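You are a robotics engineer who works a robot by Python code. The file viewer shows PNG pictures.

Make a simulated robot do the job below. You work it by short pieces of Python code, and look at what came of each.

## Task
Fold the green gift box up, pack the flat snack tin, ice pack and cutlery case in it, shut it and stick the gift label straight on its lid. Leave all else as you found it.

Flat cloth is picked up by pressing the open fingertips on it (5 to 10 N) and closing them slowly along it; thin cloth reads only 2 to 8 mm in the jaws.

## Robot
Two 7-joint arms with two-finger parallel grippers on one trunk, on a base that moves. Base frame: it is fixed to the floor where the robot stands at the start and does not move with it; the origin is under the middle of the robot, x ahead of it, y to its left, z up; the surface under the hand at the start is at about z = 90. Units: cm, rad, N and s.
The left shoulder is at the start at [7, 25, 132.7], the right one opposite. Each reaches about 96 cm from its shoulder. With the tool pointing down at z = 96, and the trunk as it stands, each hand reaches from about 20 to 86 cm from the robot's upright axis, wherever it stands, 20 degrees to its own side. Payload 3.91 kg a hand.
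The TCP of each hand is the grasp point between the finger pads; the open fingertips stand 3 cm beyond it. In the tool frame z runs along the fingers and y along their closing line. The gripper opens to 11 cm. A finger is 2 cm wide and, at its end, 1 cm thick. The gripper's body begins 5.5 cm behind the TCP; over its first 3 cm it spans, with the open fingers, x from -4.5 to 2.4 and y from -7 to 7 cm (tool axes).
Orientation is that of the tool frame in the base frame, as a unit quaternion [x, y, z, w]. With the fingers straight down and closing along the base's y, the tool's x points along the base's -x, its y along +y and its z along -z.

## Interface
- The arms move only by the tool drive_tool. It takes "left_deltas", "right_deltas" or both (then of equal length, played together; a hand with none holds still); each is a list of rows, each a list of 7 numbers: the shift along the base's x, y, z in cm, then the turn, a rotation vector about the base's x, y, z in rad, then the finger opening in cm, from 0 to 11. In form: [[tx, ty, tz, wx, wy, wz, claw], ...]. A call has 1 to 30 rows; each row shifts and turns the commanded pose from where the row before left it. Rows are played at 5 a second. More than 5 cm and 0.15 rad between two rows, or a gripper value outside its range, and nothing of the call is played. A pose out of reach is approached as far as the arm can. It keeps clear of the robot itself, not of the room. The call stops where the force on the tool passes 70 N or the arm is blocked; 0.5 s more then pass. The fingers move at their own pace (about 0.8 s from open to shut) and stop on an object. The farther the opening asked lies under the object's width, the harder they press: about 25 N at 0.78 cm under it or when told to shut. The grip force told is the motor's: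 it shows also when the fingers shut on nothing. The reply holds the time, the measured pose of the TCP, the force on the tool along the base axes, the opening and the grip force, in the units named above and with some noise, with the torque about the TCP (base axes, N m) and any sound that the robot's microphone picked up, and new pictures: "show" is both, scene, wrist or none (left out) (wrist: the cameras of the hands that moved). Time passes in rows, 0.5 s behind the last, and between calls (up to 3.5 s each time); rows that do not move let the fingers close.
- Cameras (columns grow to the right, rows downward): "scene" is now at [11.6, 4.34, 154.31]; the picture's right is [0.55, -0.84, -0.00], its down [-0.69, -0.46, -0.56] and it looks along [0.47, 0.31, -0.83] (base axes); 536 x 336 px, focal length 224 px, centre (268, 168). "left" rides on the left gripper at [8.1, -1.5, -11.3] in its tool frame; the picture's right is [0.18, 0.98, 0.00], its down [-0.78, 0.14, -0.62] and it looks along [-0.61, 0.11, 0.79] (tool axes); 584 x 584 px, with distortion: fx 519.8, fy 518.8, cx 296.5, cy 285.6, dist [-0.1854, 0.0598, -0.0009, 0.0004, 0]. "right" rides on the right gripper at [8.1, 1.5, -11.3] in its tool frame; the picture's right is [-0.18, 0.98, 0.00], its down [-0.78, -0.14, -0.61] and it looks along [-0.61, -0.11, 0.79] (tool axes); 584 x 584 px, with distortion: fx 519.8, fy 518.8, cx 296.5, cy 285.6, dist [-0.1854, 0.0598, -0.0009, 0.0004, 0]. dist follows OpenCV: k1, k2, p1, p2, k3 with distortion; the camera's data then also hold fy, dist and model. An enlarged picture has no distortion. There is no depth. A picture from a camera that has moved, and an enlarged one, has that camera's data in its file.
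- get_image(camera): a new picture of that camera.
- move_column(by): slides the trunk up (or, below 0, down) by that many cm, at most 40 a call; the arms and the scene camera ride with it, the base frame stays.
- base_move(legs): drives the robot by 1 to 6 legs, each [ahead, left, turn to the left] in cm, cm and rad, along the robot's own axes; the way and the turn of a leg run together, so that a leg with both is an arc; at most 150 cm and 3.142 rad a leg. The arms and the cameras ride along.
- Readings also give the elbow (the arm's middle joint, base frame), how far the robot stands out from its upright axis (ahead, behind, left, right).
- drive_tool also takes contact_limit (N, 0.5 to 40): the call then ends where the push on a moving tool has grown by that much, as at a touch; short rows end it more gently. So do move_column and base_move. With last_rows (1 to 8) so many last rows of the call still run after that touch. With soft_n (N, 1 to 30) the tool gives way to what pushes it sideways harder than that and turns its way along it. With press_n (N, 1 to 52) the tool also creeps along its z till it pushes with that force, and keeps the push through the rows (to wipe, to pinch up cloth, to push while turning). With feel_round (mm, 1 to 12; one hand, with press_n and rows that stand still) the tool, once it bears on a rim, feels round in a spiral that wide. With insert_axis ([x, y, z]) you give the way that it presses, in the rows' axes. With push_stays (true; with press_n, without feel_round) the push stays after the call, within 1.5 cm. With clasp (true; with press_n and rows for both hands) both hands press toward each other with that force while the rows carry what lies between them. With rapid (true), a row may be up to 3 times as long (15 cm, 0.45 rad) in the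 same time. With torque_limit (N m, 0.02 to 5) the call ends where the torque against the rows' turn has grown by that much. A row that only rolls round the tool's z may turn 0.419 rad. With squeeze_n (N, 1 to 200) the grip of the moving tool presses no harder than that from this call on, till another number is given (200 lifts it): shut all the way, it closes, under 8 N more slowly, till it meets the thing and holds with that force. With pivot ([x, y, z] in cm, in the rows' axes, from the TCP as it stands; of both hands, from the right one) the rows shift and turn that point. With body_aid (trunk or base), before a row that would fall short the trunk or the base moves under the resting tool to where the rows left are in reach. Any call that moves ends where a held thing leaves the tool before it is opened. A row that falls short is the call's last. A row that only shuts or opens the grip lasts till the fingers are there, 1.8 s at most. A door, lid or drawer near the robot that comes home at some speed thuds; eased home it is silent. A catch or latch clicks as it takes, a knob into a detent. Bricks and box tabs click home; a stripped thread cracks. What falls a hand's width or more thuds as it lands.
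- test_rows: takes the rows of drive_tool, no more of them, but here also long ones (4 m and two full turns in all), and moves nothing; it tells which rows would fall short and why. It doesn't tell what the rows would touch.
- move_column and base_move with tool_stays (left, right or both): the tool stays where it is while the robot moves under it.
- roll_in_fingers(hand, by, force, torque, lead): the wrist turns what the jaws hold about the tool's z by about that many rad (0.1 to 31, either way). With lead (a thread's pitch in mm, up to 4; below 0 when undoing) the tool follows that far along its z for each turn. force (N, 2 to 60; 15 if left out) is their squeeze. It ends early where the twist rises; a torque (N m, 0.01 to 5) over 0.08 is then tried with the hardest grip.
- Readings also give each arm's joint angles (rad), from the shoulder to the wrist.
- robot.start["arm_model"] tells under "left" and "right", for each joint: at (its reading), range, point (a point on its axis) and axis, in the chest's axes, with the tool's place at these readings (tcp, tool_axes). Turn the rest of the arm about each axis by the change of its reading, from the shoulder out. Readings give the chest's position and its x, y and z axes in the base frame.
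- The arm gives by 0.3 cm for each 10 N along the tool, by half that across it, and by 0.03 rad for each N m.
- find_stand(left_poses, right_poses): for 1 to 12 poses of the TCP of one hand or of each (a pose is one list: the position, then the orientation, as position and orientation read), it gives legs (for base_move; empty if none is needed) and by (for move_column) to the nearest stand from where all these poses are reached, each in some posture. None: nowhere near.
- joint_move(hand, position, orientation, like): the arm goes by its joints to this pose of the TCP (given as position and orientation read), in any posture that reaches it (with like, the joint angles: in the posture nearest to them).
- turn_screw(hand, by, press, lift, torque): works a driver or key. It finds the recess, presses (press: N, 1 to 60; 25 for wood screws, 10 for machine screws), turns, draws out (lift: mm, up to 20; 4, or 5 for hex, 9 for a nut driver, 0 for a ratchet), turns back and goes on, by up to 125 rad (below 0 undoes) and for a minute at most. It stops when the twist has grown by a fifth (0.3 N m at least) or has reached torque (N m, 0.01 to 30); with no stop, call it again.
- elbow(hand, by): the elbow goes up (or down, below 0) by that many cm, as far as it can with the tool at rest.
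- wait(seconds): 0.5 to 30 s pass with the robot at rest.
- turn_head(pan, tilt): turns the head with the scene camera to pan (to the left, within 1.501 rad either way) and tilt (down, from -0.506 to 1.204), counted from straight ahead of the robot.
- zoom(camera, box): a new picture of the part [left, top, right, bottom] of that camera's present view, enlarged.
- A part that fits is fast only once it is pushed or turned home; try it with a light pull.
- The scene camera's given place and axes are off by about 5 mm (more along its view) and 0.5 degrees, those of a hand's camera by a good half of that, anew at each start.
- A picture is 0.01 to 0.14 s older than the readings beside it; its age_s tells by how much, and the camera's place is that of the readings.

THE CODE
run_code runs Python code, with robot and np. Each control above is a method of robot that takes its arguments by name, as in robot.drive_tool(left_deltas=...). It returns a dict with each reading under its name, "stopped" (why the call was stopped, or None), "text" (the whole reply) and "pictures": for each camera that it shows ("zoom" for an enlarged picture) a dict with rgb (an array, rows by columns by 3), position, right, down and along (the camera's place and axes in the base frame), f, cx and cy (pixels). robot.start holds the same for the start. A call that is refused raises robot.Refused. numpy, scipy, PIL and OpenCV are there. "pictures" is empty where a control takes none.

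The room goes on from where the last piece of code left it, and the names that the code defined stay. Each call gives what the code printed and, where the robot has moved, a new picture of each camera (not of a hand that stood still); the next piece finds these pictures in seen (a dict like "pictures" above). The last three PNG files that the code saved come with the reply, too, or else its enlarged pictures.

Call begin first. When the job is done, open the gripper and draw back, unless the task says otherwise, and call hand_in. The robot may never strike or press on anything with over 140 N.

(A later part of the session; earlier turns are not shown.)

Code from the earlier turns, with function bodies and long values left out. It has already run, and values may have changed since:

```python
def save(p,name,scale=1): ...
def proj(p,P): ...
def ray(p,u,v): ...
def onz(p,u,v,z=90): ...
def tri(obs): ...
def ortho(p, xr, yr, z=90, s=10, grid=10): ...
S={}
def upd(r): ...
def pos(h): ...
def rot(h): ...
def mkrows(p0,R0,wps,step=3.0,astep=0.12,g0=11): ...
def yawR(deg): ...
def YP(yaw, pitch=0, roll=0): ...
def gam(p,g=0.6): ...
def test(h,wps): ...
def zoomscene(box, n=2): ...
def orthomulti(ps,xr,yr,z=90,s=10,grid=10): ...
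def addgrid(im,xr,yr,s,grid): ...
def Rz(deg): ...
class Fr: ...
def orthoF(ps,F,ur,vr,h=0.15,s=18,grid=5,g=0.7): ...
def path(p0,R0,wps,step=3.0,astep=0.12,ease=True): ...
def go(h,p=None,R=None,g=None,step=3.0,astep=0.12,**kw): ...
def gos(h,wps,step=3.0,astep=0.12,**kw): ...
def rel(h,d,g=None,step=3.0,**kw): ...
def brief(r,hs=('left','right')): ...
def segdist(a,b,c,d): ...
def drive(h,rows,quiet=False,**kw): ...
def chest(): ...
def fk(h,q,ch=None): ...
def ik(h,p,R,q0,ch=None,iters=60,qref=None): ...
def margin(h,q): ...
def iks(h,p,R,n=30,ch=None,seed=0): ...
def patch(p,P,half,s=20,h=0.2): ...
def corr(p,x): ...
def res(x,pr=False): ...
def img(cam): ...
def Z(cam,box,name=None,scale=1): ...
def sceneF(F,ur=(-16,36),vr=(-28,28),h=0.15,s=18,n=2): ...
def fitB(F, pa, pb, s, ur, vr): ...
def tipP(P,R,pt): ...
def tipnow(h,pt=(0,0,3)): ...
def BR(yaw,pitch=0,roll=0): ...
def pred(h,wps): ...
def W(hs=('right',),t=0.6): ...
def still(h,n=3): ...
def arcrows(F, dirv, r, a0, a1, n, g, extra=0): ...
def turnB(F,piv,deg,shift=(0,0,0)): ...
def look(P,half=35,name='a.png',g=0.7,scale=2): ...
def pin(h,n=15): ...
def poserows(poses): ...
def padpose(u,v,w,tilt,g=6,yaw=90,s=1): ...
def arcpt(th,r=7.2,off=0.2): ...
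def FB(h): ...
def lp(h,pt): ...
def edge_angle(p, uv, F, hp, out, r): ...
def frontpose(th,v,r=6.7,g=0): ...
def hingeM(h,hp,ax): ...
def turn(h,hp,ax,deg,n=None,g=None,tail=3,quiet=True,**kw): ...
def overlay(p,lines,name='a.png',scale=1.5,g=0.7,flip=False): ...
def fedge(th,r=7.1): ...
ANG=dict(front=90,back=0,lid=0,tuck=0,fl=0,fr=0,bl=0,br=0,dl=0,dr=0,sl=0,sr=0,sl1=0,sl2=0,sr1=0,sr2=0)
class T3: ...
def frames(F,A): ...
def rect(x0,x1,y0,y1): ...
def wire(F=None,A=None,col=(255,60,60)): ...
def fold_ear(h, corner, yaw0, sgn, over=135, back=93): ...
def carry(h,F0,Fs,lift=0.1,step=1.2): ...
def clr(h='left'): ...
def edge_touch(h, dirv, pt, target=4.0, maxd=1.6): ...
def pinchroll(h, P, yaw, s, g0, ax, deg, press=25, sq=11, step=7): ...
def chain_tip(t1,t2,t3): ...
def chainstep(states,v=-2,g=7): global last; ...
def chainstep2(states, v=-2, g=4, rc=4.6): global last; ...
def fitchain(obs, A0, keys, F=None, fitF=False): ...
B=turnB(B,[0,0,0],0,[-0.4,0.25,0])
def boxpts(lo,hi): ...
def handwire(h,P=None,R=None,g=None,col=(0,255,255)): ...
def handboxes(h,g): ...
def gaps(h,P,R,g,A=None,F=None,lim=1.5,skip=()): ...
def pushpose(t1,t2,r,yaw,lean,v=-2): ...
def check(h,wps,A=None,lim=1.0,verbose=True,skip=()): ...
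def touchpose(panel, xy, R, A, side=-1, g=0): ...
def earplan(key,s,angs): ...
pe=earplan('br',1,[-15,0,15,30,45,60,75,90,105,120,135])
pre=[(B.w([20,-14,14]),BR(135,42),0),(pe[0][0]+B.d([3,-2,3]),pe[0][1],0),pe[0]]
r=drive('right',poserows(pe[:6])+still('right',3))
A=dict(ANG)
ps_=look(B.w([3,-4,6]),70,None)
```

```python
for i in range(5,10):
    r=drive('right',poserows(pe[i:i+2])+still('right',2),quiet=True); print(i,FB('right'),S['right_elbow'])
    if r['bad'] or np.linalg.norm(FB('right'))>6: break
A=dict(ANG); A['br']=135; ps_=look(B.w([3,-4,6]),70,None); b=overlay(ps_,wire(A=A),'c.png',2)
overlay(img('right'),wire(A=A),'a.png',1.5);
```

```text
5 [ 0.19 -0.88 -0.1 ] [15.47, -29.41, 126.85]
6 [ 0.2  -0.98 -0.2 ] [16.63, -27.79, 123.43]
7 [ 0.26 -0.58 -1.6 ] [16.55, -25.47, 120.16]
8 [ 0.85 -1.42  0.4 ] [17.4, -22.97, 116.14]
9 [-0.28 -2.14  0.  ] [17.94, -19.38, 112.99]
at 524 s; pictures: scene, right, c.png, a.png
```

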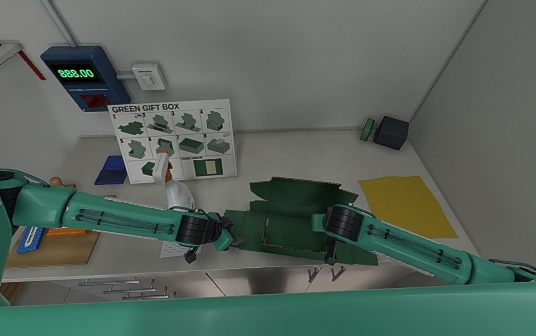

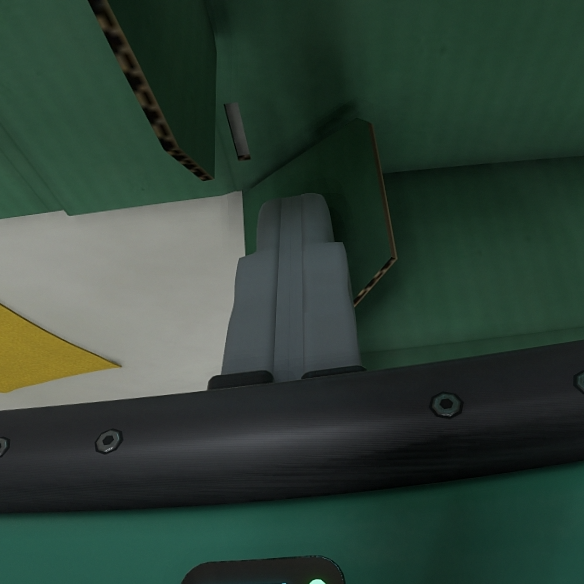

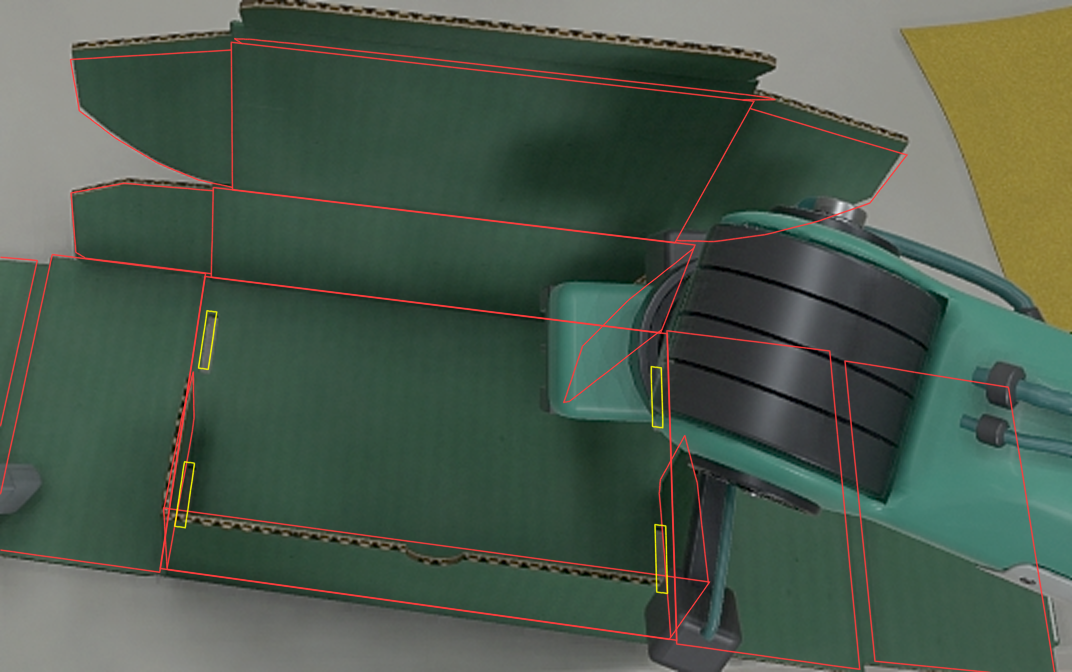

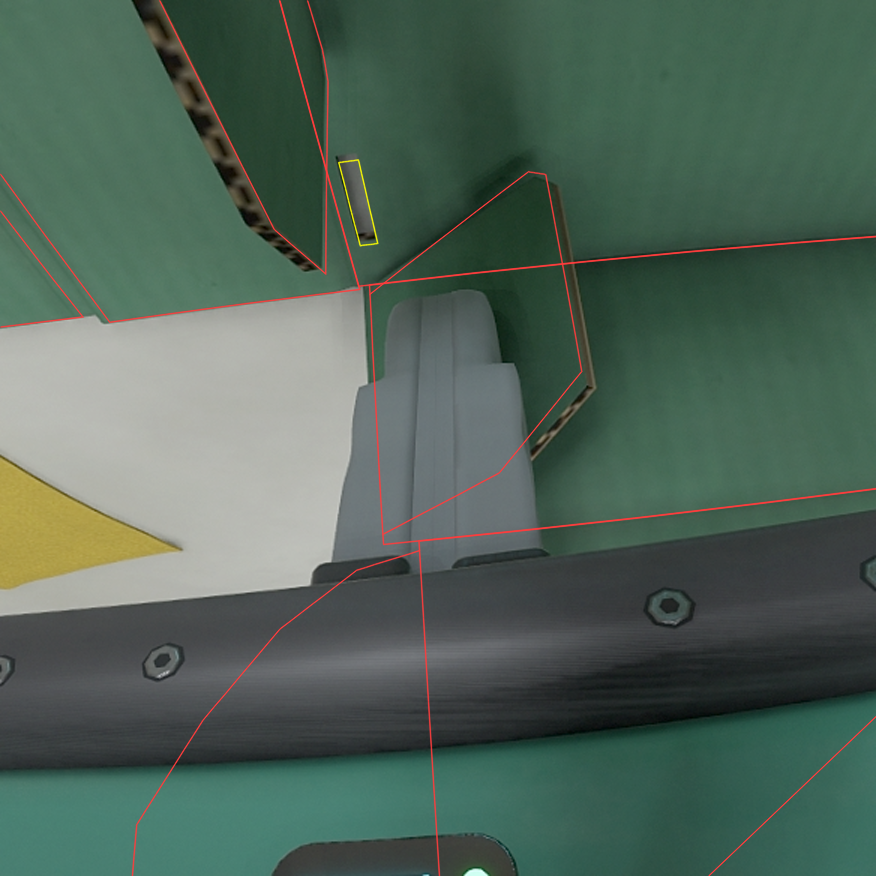

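```python
r=drive('right',poserows(pe[10:5:-1]),quiet=True)
go('right',pe[6][0]+B.d([-1,-2,7]),BR(30,20))
ANG['br']=92; ANG['lid']=8
ps_=look(B.w([3,-2,6]),70,None); b=overlay(ps_,wire(),'c.png',2)
overlay(img('right'),wire(),'a.png',1.5);
```

```text
t=528.4 stop=None
 right p=[ 38.86   6.87 103.69] z=[ 0.31  0.14 -0.94] y=[-0.41  0.91  0.  ] F=[-0.2, -0.7, -0.1] T=[-0.01, -0.01, -0.01] w=0.03 g=17.0 el=[ 17. -29. 126.]
at 528 s; pictures: scene, right, c.png, a.png
```

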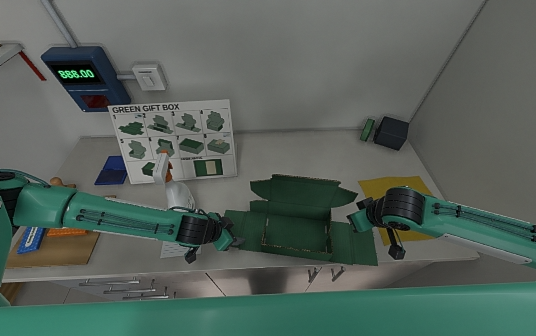

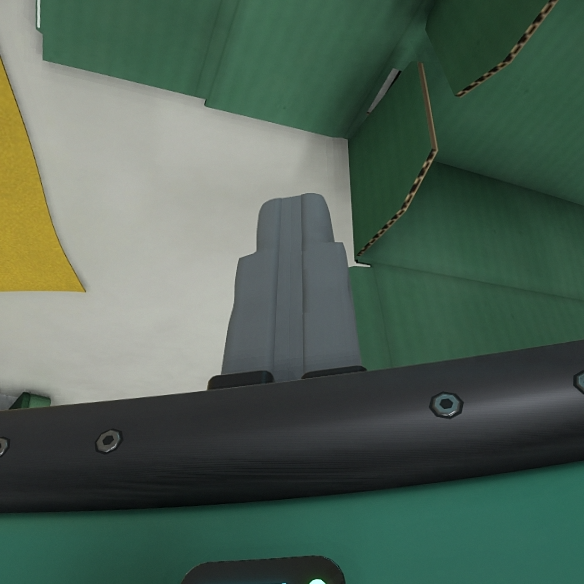

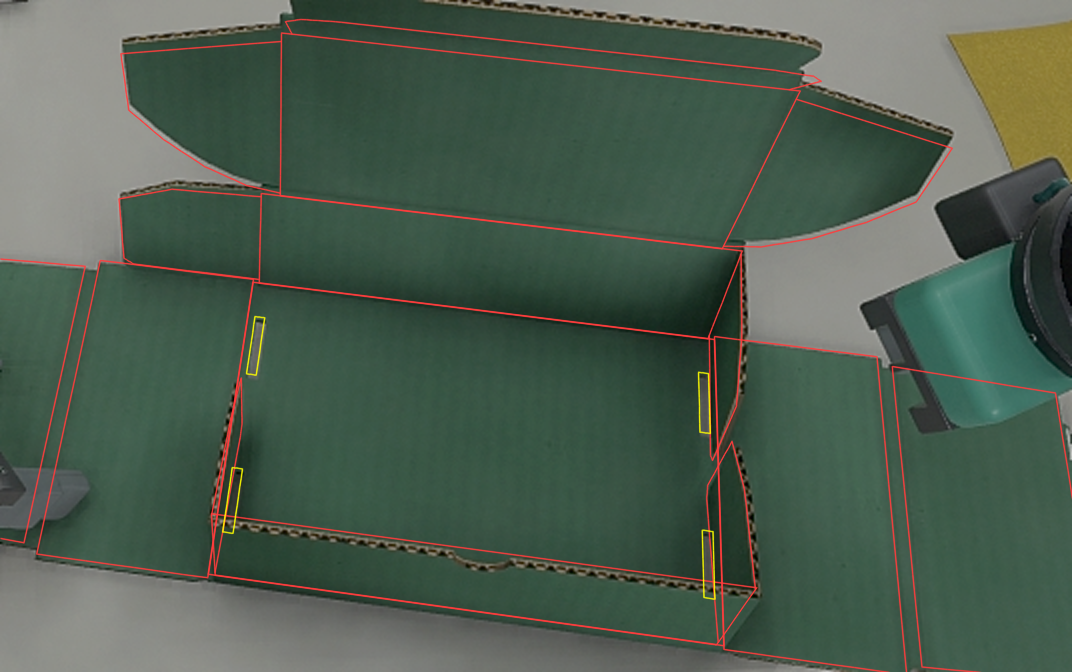

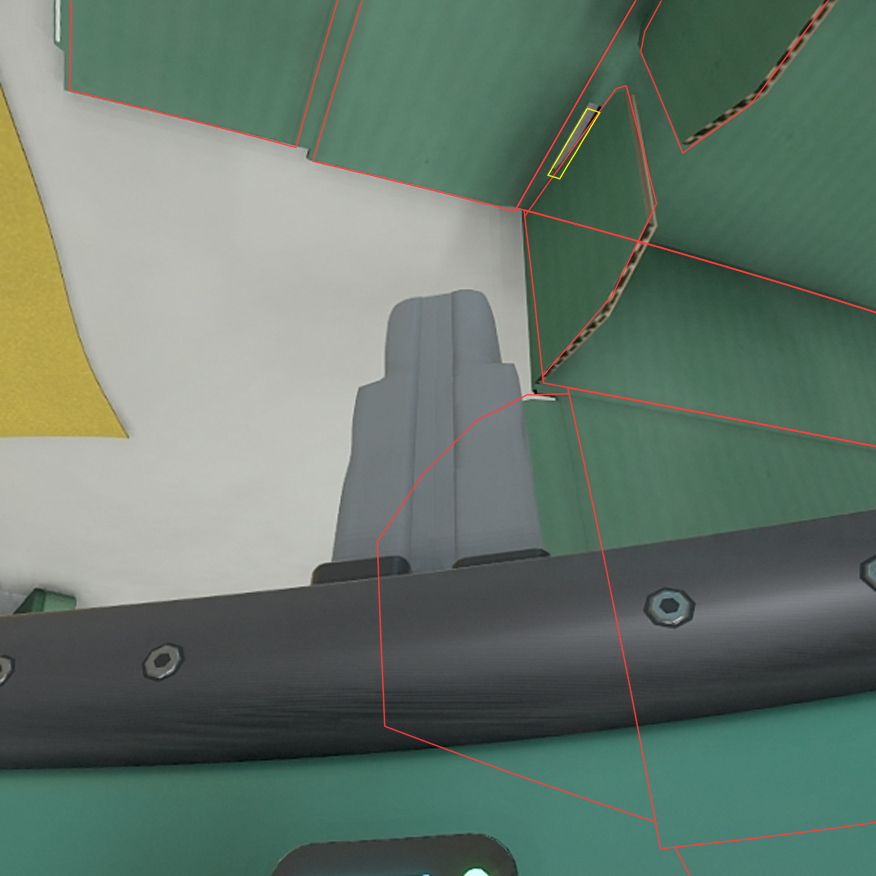

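```python
ANG.update(back=82,lid=5,tuck=20); B=turnB(B,[0,0,0],0,[-0.1,0,0])
rel('left',[0,0,4],quiet=True); go('left',[28,52,114],YP(-30,10),0,quiet=True); print(clr())
wr=[(B.w([-7,-8,15]),BR(60,10),3),(B.w([-6.9,-3.6,13]),BR(90),3),(B.w([-6.9,-3.6,6.6]),BR(90),3)]
check('right',wr)
gos('right',wr[:2]); overlay(img('right'),wire(),'a.png',1.5);
```

```text
t=532.0 stop=None
 left p=[ 30.47  50.28 109.51] z=[ 0.2  -0.16 -0.97] y=[ 0.58  0.81 -0.02] F=[-0.8, 0.1, -0.2] T=[-0.01, -0.02, -0.01] w=0.00 g=19.1 el=[ 26.  89. 139.]
  | left hand out of reach, approached as far as the arm can: row 7 (row 7: joint 4 at its end (1 is at the shoulder); short by 2.6 cm and 0.052 rad)
(22.4, 18.4)
check right ikerr 0.0 elbow y -27 bottle 44 {}
t=535.2 stop=None
 right p=[ 31.77  20.48 103.03] z=[ 0.  0. -1.] y=[-0.99  0.11 -0.  ] F=[-0.8, -0.8, -0.4] T=[0.03, -0.02, -0.04] w=3.01 g=0.0 el=[ 30. -16. 118.]
at 535 s; pictures: scene, right, left, a.png
```

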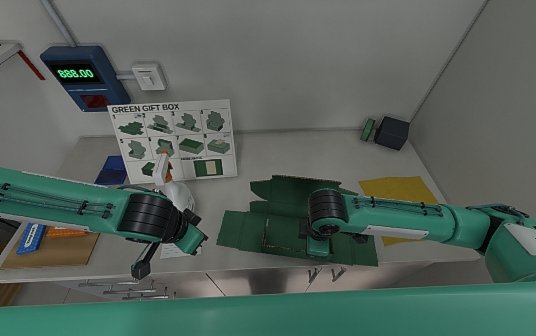

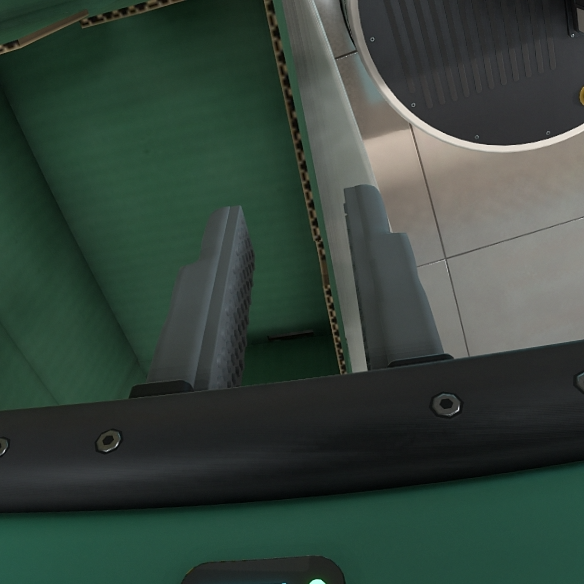

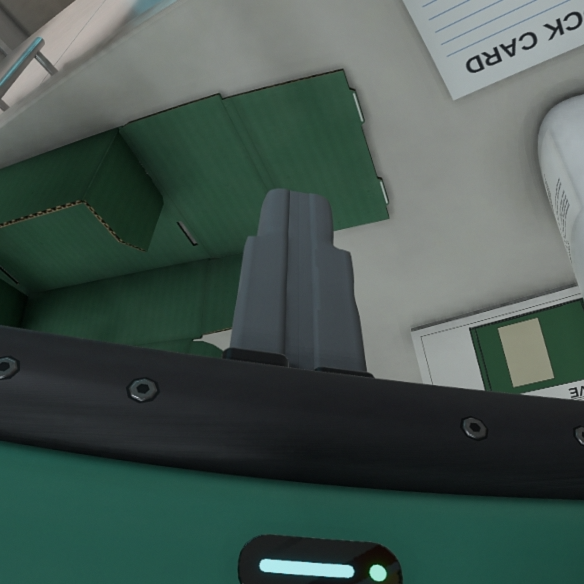

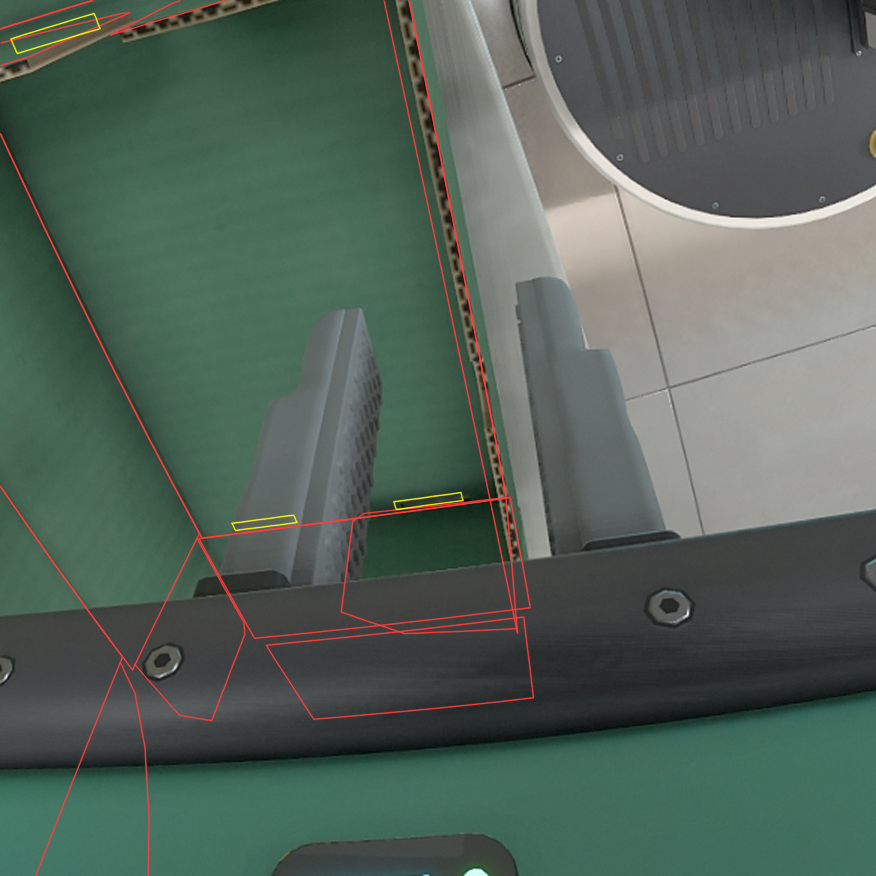

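```python
go('right',B.w([-6.95,-3.6,6.6]),BR(90),3,quiet=True); r=drive('right',[[0]*7]*3)
Fs=[Fr(41,24,4),Fr(43,24.5,16),Fr(45,23,30),Fr(46,21,40),Fr(46,19.3,48)]
for F in Fs: print(F.w([[-6.3,-26,0],[6.3,-26,0],[6.3,26,0],[8,16,0]])[:,:2].round(0).tolist())
r=carry('right',B,Fs); B=Fs[-1]
r=drive('right',[[0]*6+[3]]*3,quiet=True); rel('right',[0,0,7],quiet=True)
wr=[(B.w([-8,-14,16]),BR(80,0),6),(B.w([-1.5,-18.5,14]),BR(90,5),8),(B.w([-1.5,-18.5,3.8]),BR(90,5),8)]
check('right',wr); gos('right',wr)
ps_=look(B.w([0,2,5]),80,None); b=overlay(ps_,wire(),'c.png',2)
```

```text
t=537.5 stop=None
 right p=[31.81 20.5  96.64] z=[-0.  0. -1.] y=[-1.    0.09  0.  ] F=[-0.2, 0.2, 0.8] T=[0.05, -0.02, -0.01] w=0.24 g=25.4 el=[ 28. -16. 117.]
[[37.0, -2.0], [49.0, -1.0], [45.0, 50.0], [48.0, 41.0]]
[[44.0, -2.0], [56.0, 1.0], [42.0, 51.0], [46.0, 42.0]]
[[53.0, -3.0], [63.0, 4.0], [37.0, 49.0], [44.0, 41.0]]
[[58.0, -3.0], [68.0, 5.0], [34.0, 45.0], [42.0, 38.0]]
[[61.0, -3.0], [70.0, 7.0], [31.0, 41.0], [39.0, 36.0]]
t=543.9 stop=None
 right p=[44.19 11.51 96.56] z=[-0.01 -0.   -1.  ] y=[-0.67 -0.74  0.01] F=[-0.4, 0.2, 0.2] T=[0.01, -0.03, 0.01] w=0.24 g=25.6 el=[ 30. -21. 125.]
check right ikerr 0.0 elbow y -24 bottle 53 {'tip1/sr': 0.5, 'tip-1/sr': 0.5, 'tip1/sr2': 0.4, 'tip-1/sr2': 0.4, 'tip1/table': 0.7, 'tip-1/table': 0.7}
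t=549.2 stop=None
 right p=[58.82  5.64 93.84] z=[-0.07  0.06 -1.  ] y=[-0.67 -0.74 -0.  ] F=[0.0, 0.2, 0.9] T=[-0.02, -0.01, 0.03] w=7.95 g=0.1 el=[ 33. -18. 125.]
at 549 s; pictures: scene, right, c.png
```

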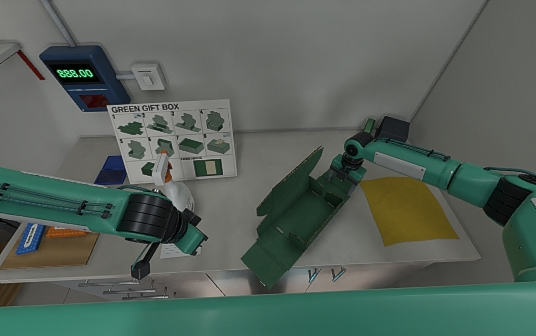

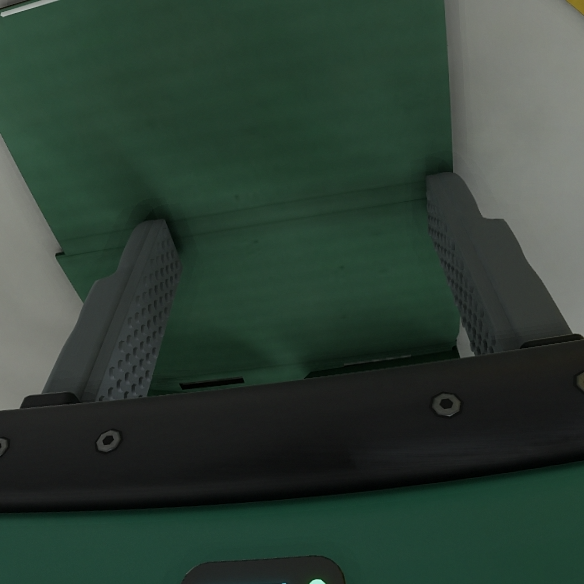

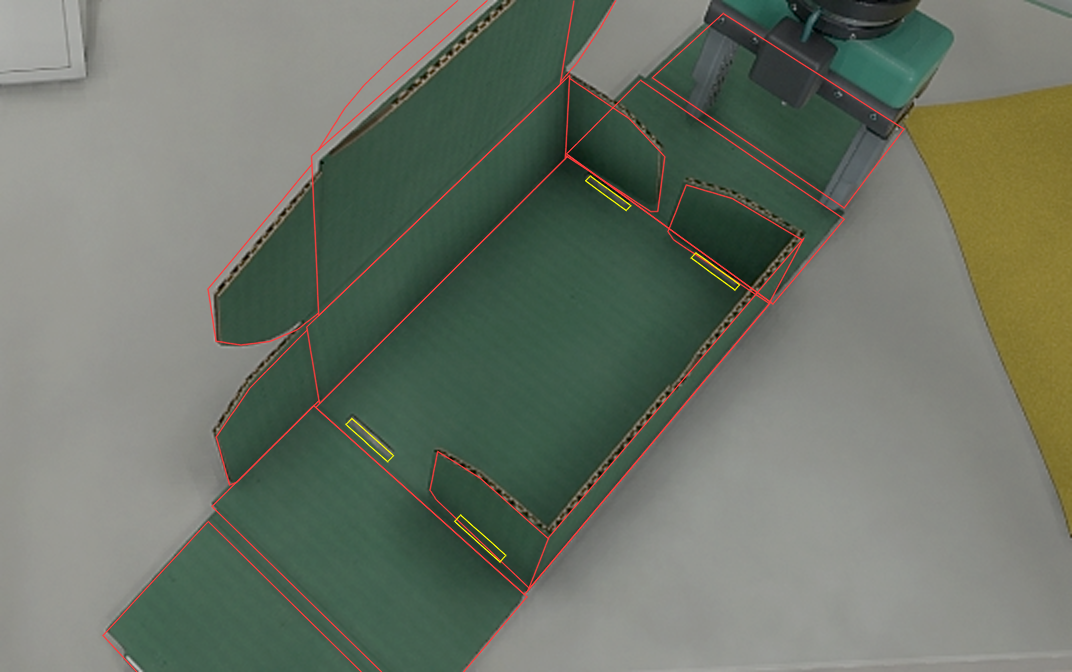

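```python
B=turnB(B,[0,0,0],0,[0.05,-0.15,0]); ANG.update(back=83,lid=8,tuck=20)
rel('right',B.d([0.8,0,0]),quiet=True); pin('right',35)
pe=earplan('bl',-1,[-15,0,15,30,45,60,75,90,105,120,135])
pre=[(B.w([14,22,14]),BR(-110,35),0),(pe[0][0]+B.d([2,2,3]),pe[0][1],0),pe[0]]
check('left',pre); check('left',pre+pe,lim=-5); test('left',pre+pe); pred('left',pre+pe[::3])
```

```text
t=551.5 stop=None
 right p=[59.27  6.23 93.32] z=[-0.06  0.05 -1.  ] y=[-0.67 -0.75 -0.  ] F=[-7.7, -5.5, 35.7] T=[-0.23, 0.03, -0.02] w=7.95 g=0.1 el=[ 33. -17. 125.]
-15 {}
0 {}
15 {}
30 {}
45 {}
60 {}
75 {}
90 {}
105 {'fin-1/fl': 0.8}
120 {}
135 {}
check left ikerr 0.0 elbow y 82 bottle 7 {}
check left ikerr 0.0 elbow y 53 bottle 7 {}
every row is in reach
 pred left err 0.00 q [ 1.43  0.83 -2.1   2.19  0.73 -0.58  0.59] elbow [ 28.  87. 136.] wrist [ 34.  54. 120.] bottle 16.2
 pred left err 0.00 q [ 1.4   0.71 -2.25  1.94  0.76 -0.09  0.35] elbow [ 31.  83. 135.] wrist [ 38.  55. 111.] bottle 11.7
 pred left err 0.00 q [ 1.28  0.65 -2.15  1.87  0.73 -0.13  0.34] elbow [ 31.  81. 130.] wrist [ 38.  52. 108.] bottle 12.1
 pred left err 0.00 q [ 1.28  0.65 -2.15  1.87  0.73 -0.13  0.34] elbow [ 31.  81. 130.] wrist [ 38.  52. 108.] bottle 12.1
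 pred left err 0.00 q [ 0.59  0.68 -1.48  2.08  0.13 -0.8   0.76] elbow [ 18.  81. 114.] wrist [ 28.  46. 109.] bottle 23.9
 pred left err 0.00 q [ 0.41  0.3  -1.32  2.01 -0.09 -1.55  1.15] elbow [ 17.  68. 106.] wrist [ 26.  32. 112.] bottle 28.9
 pred left err 0.00 q [ 0.36 -0.02 -1.11  1.74 -0.16 -1.9   1.49] elbow [ 17.  55. 104.] wrist [ 32.  23. 114.] bottle 31.7
at 552 s; pictures: scene, right
```

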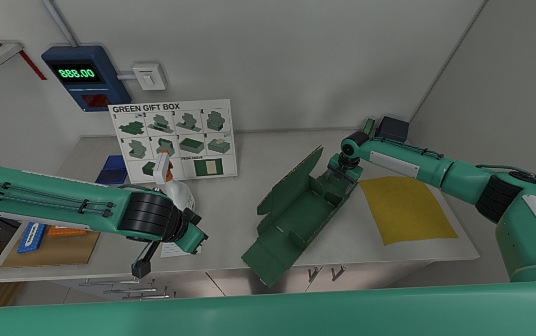

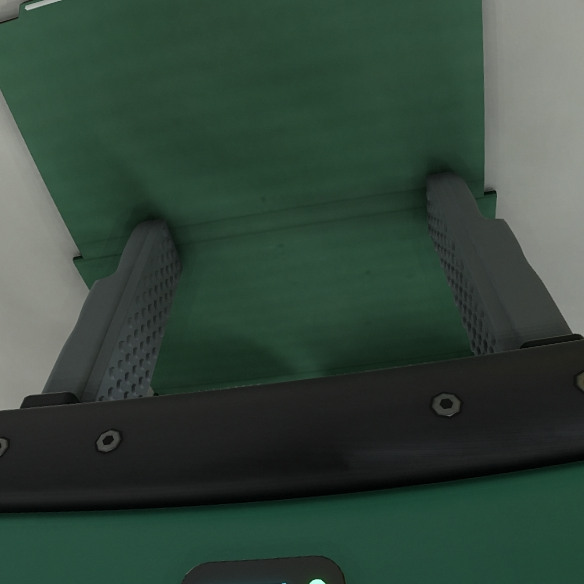

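```python
def earplan(key,s,angs,y0=125):
    out=[]
    for e in angs:
        A=dict(ANG); A[key]=e
        yaw=np.interp(e,[0,50,90,135],[y0,72,45,5])*s; pit=np.interp(e,[0,50,90,135],[50,46,30,25])
        p=touchpose(key,(np.interp(e,[0,50,90],[4.9,4.9,4.2]),3.8*s),BR(yaw,pit),A); A[key]=max(e,0); out.append(p)
        g={k:v for k,v in gaps('right' if s>0 else 'left',*p,A=A,lim=1.0).items() if not k.endswith('/'+key) or k[:3] not in('tip','fin')}
        if g: print(e,g)
    return out
pe=earplan('bl',-1,[-12,0,15,30,45,60,75,90,105,120,135],103)
pre=[(B.w([8,23,12]),BR(-90,35),0),(pe[0][0]+B.d([0,3.5,3]),BR(-98,48),0),pe[0]]
c=check('left',pre); check('left',pre+pe,lim=-5); test('left',pre+pe)
```

```text
105 {'fin-1/fl': 0.8}
check left ikerr 0.0 elbow y 84 bottle 13 {'tip-1/bl': 0.9, 'fin-1/bl': 0.7}
check left ikerr 0.0 elbow y 58 bottle 13 {}
every row is in reach
at 552 s; pictures: scene
```

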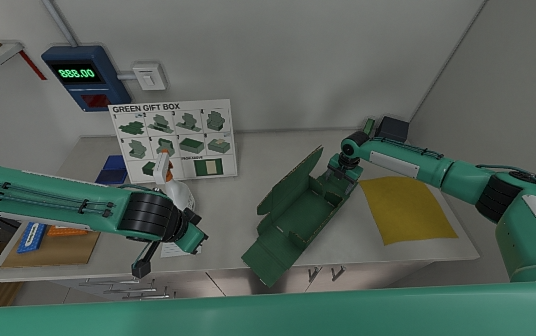

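```python
for w in pre:
    r=go('left',*w,quiet=True); print(clr(),S['left_elbow'])
    if r['bad'] or clr()[0]<10.5: break
else:
    r=drive('left',poserows(pe[:6])+still('left',3)); print(FB('left'),clr())
A=dict(ANG); A['bl']=60; ps_=look(B.w([3,4,6]),70,None); b=overlay(ps_,wire(A=A),'c.png',2)
overlay(img('left'),wire(A=A),'a.png',1.5);
```

```text
(17.0, 22.9) [29.95, 82.63, 128.73]
(15.9, 19.6) [26.15, 85.37, 126.21]
(13.3, 19.1) [27.69, 82.7, 124.8]
t=559.5 stop=None
 left p=[36.43 32.27 96.52] z=[ 0.64 -0.2  -0.74] y=[ 0.3   0.95 -0.  ] F=[2.0, 0.4, -0.8] T=[0.04, 0.0, 0.04] w=0.00 g=19.6 el=[ 27.  72. 114.]
[ 1.64 -1.22 -0.8 ] (17.0, 32.8)
at 560 s; pictures: scene, left, c.png, a.png
```

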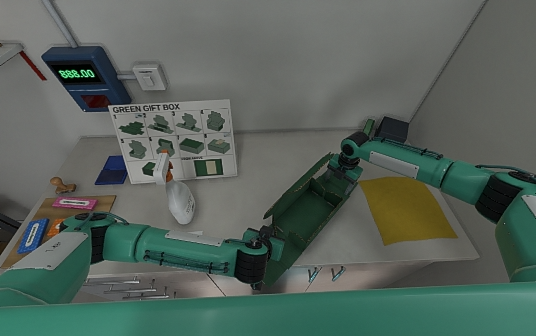

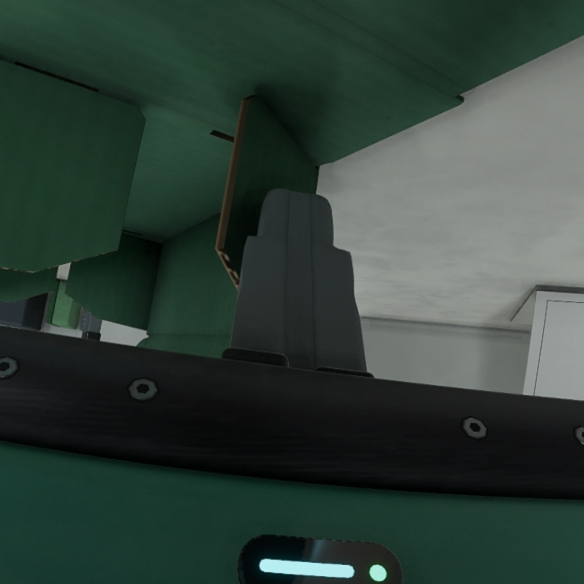

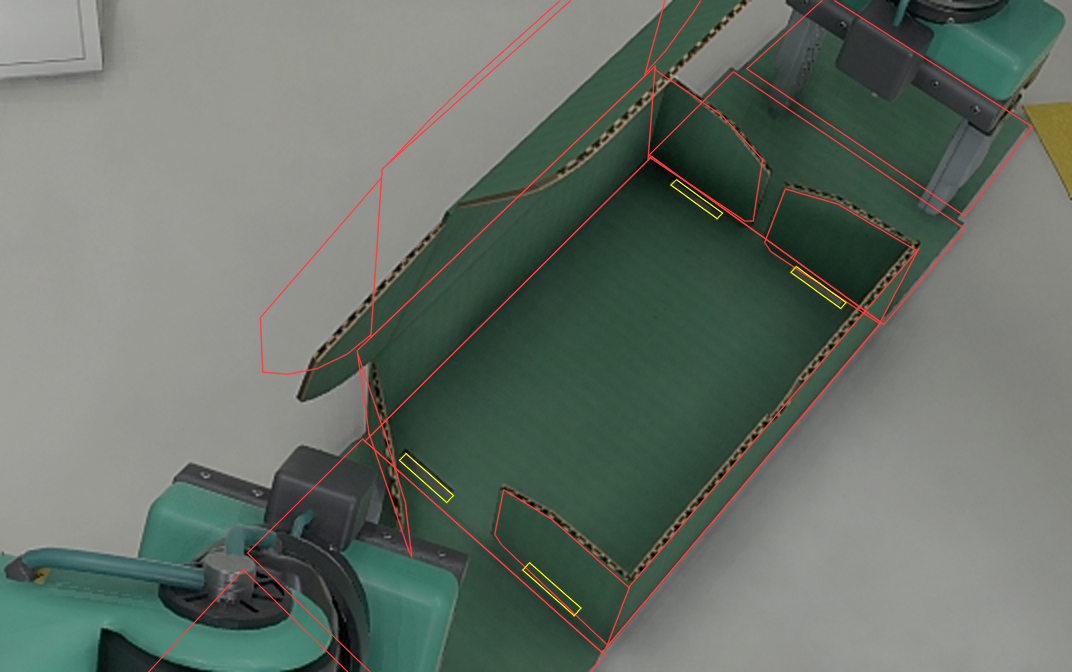

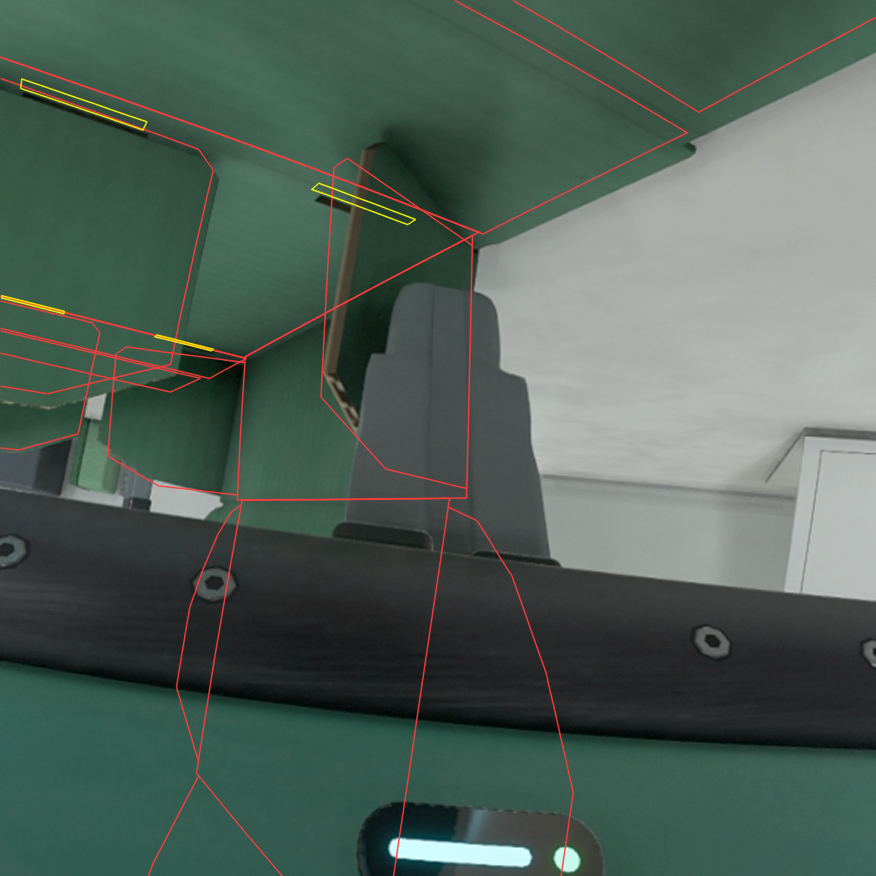

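```python
for i in range(5,10):
    r=drive('left',poserows(pe[i:i+2])+still('left',2),quiet=True); print(i,FB('left'),S['left_elbow'])
    if r['bad'] or np.linalg.norm(FB('left'))>6: break
else:
    A=dict(ANG); A['bl']=135; overlay(img('left'),wire(A=A),'b.png',1.2)
    r=drive('left',poserows(pe[10:5:-1]),quiet=True)
    go('left',pe[6][0]+B.d([-1,4,7]),BR(-45,25))
ANG['bl']=92
ps_=look(B.w([0,3,6]),75,None); b=overlay(ps_,wire(),'c.png',2)
overlay(img('left'),wire(),'a.png',1.5);
```

```text
5 [ 0.74  0.67 -0.2 ] [27.6, 69.02, 112.91]
6 [0.43 1.46 0.1 ] [27.72, 65.96, 111.79]
7 [-0.48  1.58  0.4 ] [27.29, 62.53, 110.63]
8 [ 0.45  0.54 -0.1 ] [26.52, 58.67, 109.38]
9 [-0.4   0.45  0.6 ] [25.79, 56.44, 108.68]
t=567.5 stop=None
 left p=[ 33.42  32.6  103.82] z=[ 0.42  0.02 -0.91] y=[-0.05  1.   -0.01] F=[-0.2, 0.8, -0.6] T=[0.0, -0.01, -0.02] w=0.00 g=19.7 el=[ 28.  68. 112.]
at 568 s; pictures: scene, left, b.png, c.png, a.png
```

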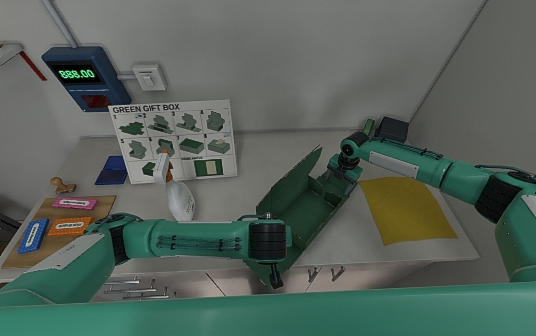

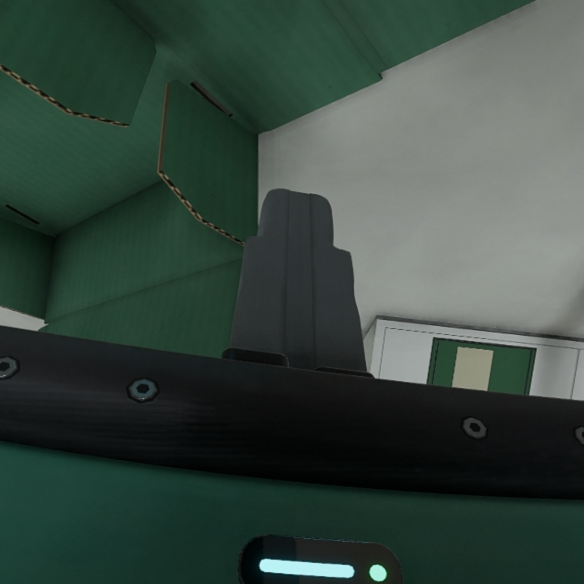

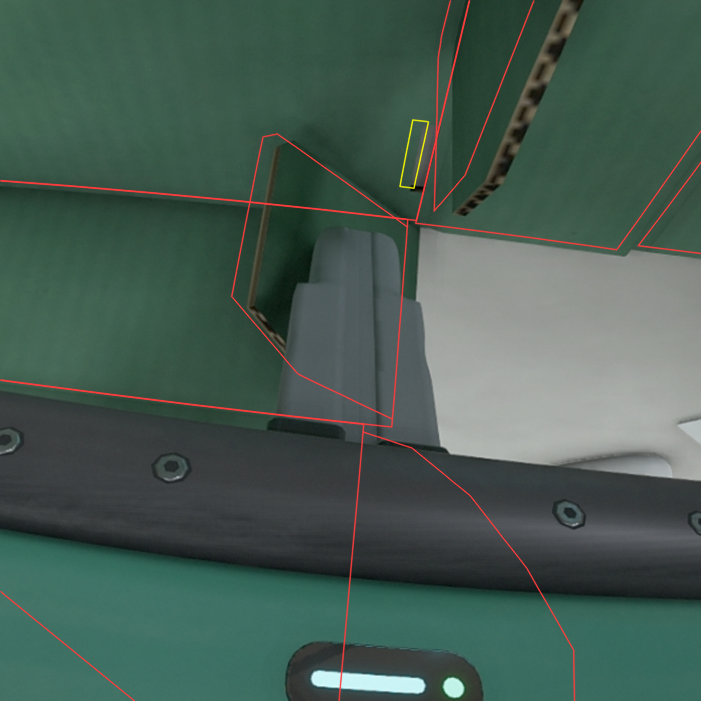

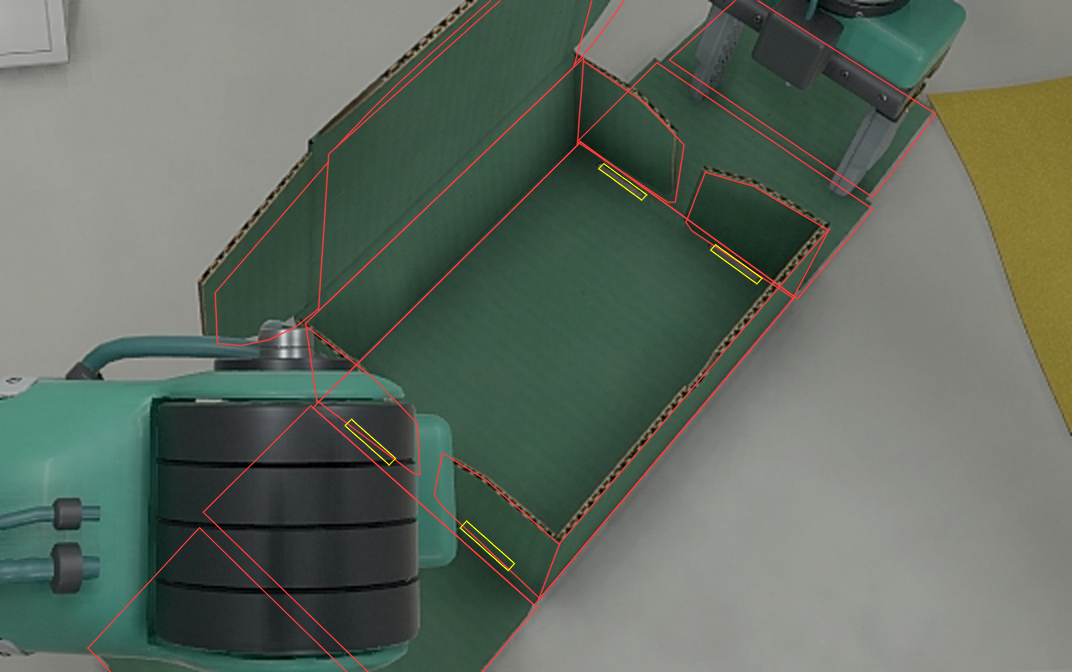

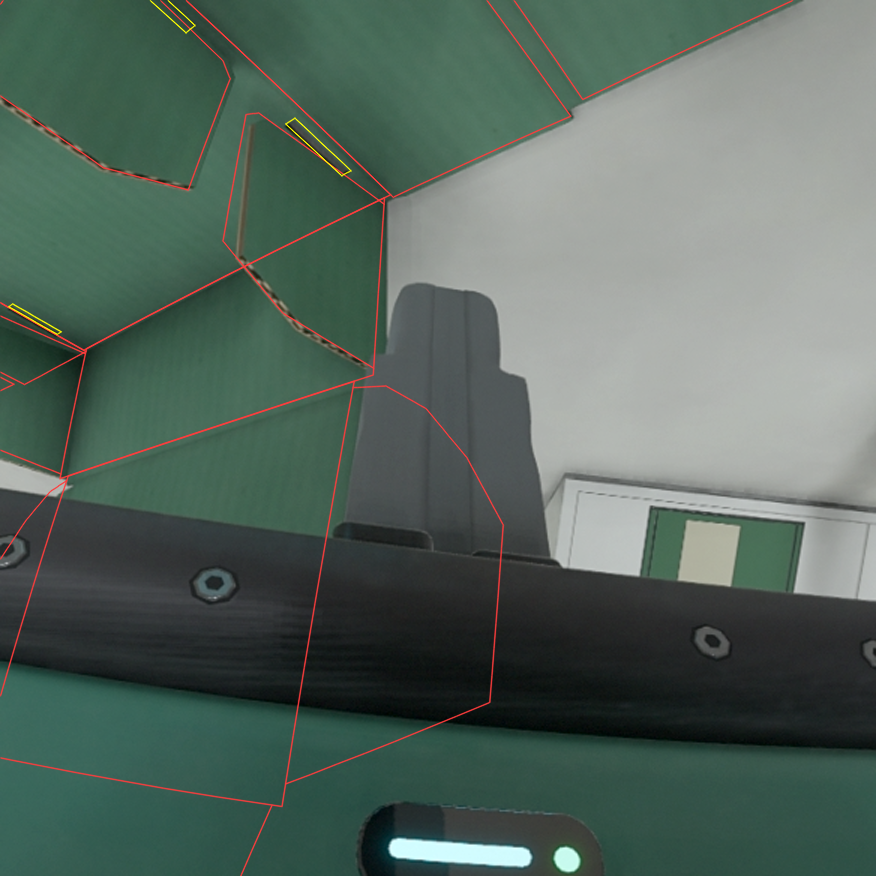

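```python
ANG.update(back=80,lid=6,tuck=20,bl=90); B=turnB(B,[0,0,0],0,[0.05,0.1,0])
rel('right',[0,0,12],quiet=True)
r=upd(robot.base_move(legs=[[-6,-3,0]],tool_stays='both')); brief(r); print(S['robot x, y, heading'],clr())
RP=BR(90,15); PP=tipP(B.w([-0.8,-4,1.0]),RP,(0,0,3))
wr=[(B.w([-2,-8,15]),RP,0),(PP+[0,0,8],RP,0),(PP,RP,0)]
check('right',wr); test('right',wr)
def sidepose(s,v,w,tilt,g,finger='out',u=-0.5,yaw=0):
    # s=+1 left side, -1 right side; (v,w): place of that finger's pad edge; tilt>0: the hand leans outward
    R=BR(0,0,-tilt*s)*Rz(yaw); sg=s*(1 if finger=='out' else -1)*(1 if yaw==0 else -1)
    return (tipP(B.w([u,s*v,w]),R,(0,sg*g/2,3)),R,g)
w0=sidepose(1,27.2,-2.2,15,6,u=-2.5)
wl=[(B.w([-3,26,12]),BR(0),6),(w0[0]+[0,0,5],w0[1],6),w0]
check('left',wl); test('left',wl); pred('left',wl)
print(w0[0]+w0[1].apply([[0,3,3],[0,-3,3]]))
```

```text
t=572.0 stop=None
 left p=[ 33.68  32.6  103.63] z=[ 0.42  0.02 -0.91] y=[-0.06  1.   -0.  ] F=[-0.2, -0.1, -0.2] T=[-0.02, 0.03, 0.02] w=0.00 g=19.3 el=[ 22.  69. 115.]
 right p=[ 59.27   6.62 103.75] z=[-0.07  0.06 -1.  ] y=[-0.66 -0.75  0.  ] F=[0.3, -0.7, -0.4] T=[0.01, 0.01, 0.01] w=7.98 g=0.1 el=[ 31. -18. 129.]
[-8.85, 28.23, 0.071] (20.7, 33.6)
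check right ikerr 0.0 elbow y -18 bottle 47 {'tip1/base': 0.5, 'tip-1/base': 0.5, 'tip1/table': 0.7, 'tip-1/table': 0.7}
every row is in reach
check left ikerr 0.0 elbow y 69 bottle 21 {'tip1/table': -2.5, 'tip-1/sl2': -0.5, 'fin1/table': -0.2, 'tip-1/table': -0.6}
every row is in reach
 pred left err 0.00 q [ 0.47  0.38 -1.11  2.18  0.64 -1.98  2.11] elbow [ 13.  67. 108.] wrist [ 25.  34. 121.] bottle 31.3
 pred left err 0.00 q [ 0.36  0.5  -1.15  2.16  0.42 -1.57  2.04] elbow [  9.  71. 108.] wrist [ 22.  38. 115.] bottle 33.5
 pred left err 0.00 q [ 0.32  0.5  -1.18  2.06  0.37 -1.45  2.02] elbow [  7.  71. 107.] wrist [ 22.  38. 110.] bottle 34.0
[[24.22 35.68 87.8 ]
 [28.52 31.81 89.35]]
at 572 s; pictures: scene, right
```

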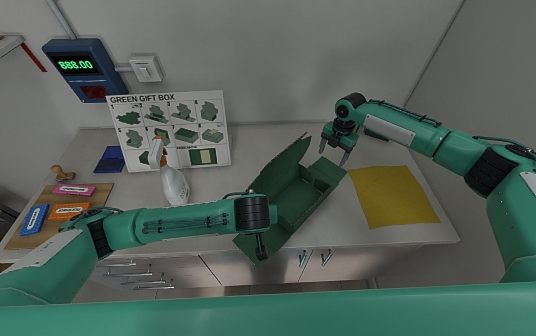

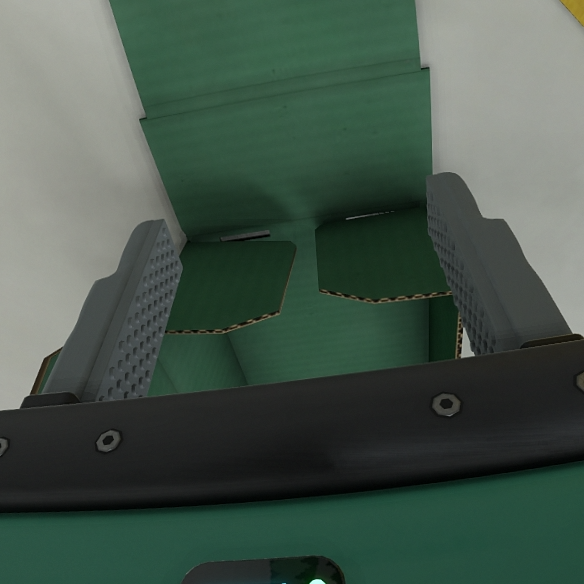

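```python
gos('right',wr); pin('right',18)
w0=sidepose(1,26.3,-1.8,35,7,u=-1)
wl=[(B.w([-2,27,12]),BR(0,0,-20),7),(w0[0]+B.d([0,2,3]),w0[1],7),w0]
check('left',wl); gos('left',wl)
overlay(img('left'),wire(),'a.png',1.5);
```

```text
t=574.5 stop=None
 right p=[48.83 15.34 93.75] z=[-0.19  0.17 -0.97] y=[-0.67 -0.74 -0.  ] F=[0.9, 0.1, -0.1] T=[-0.01, 0.0, 0.02] w=0.00 g=20.1 el=[ 29. -16. 122.]
t=576.1 stop=None
 right p=[48.83 15.44 93.45] z=[-0.19  0.17 -0.97] y=[-0.67 -0.74  0.  ] F=[-5.2, -2.3, 16.9] T=[-0.09, 0.16, -0.02] w=0.00 g=19.7 el=[ 29. -15. 121.]
check left ikerr 0.0 elbow y 71 bottle 22 {'tip1/table': -2.4, 'fin1/table': -0.6}
t=580.0 stop=None
 left p=[26.65 35.47 92.77] z=[ 0.43 -0.38 -0.82] y=[-0.61  0.55 -0.58] F=[-0.3, -0.1, -0.1] T=[-0.01, 0.02, -0.04] w=7.01 g=0.0 el=[  3.  76. 109.]
at 580 s; pictures: scene, right, left, a.png
```

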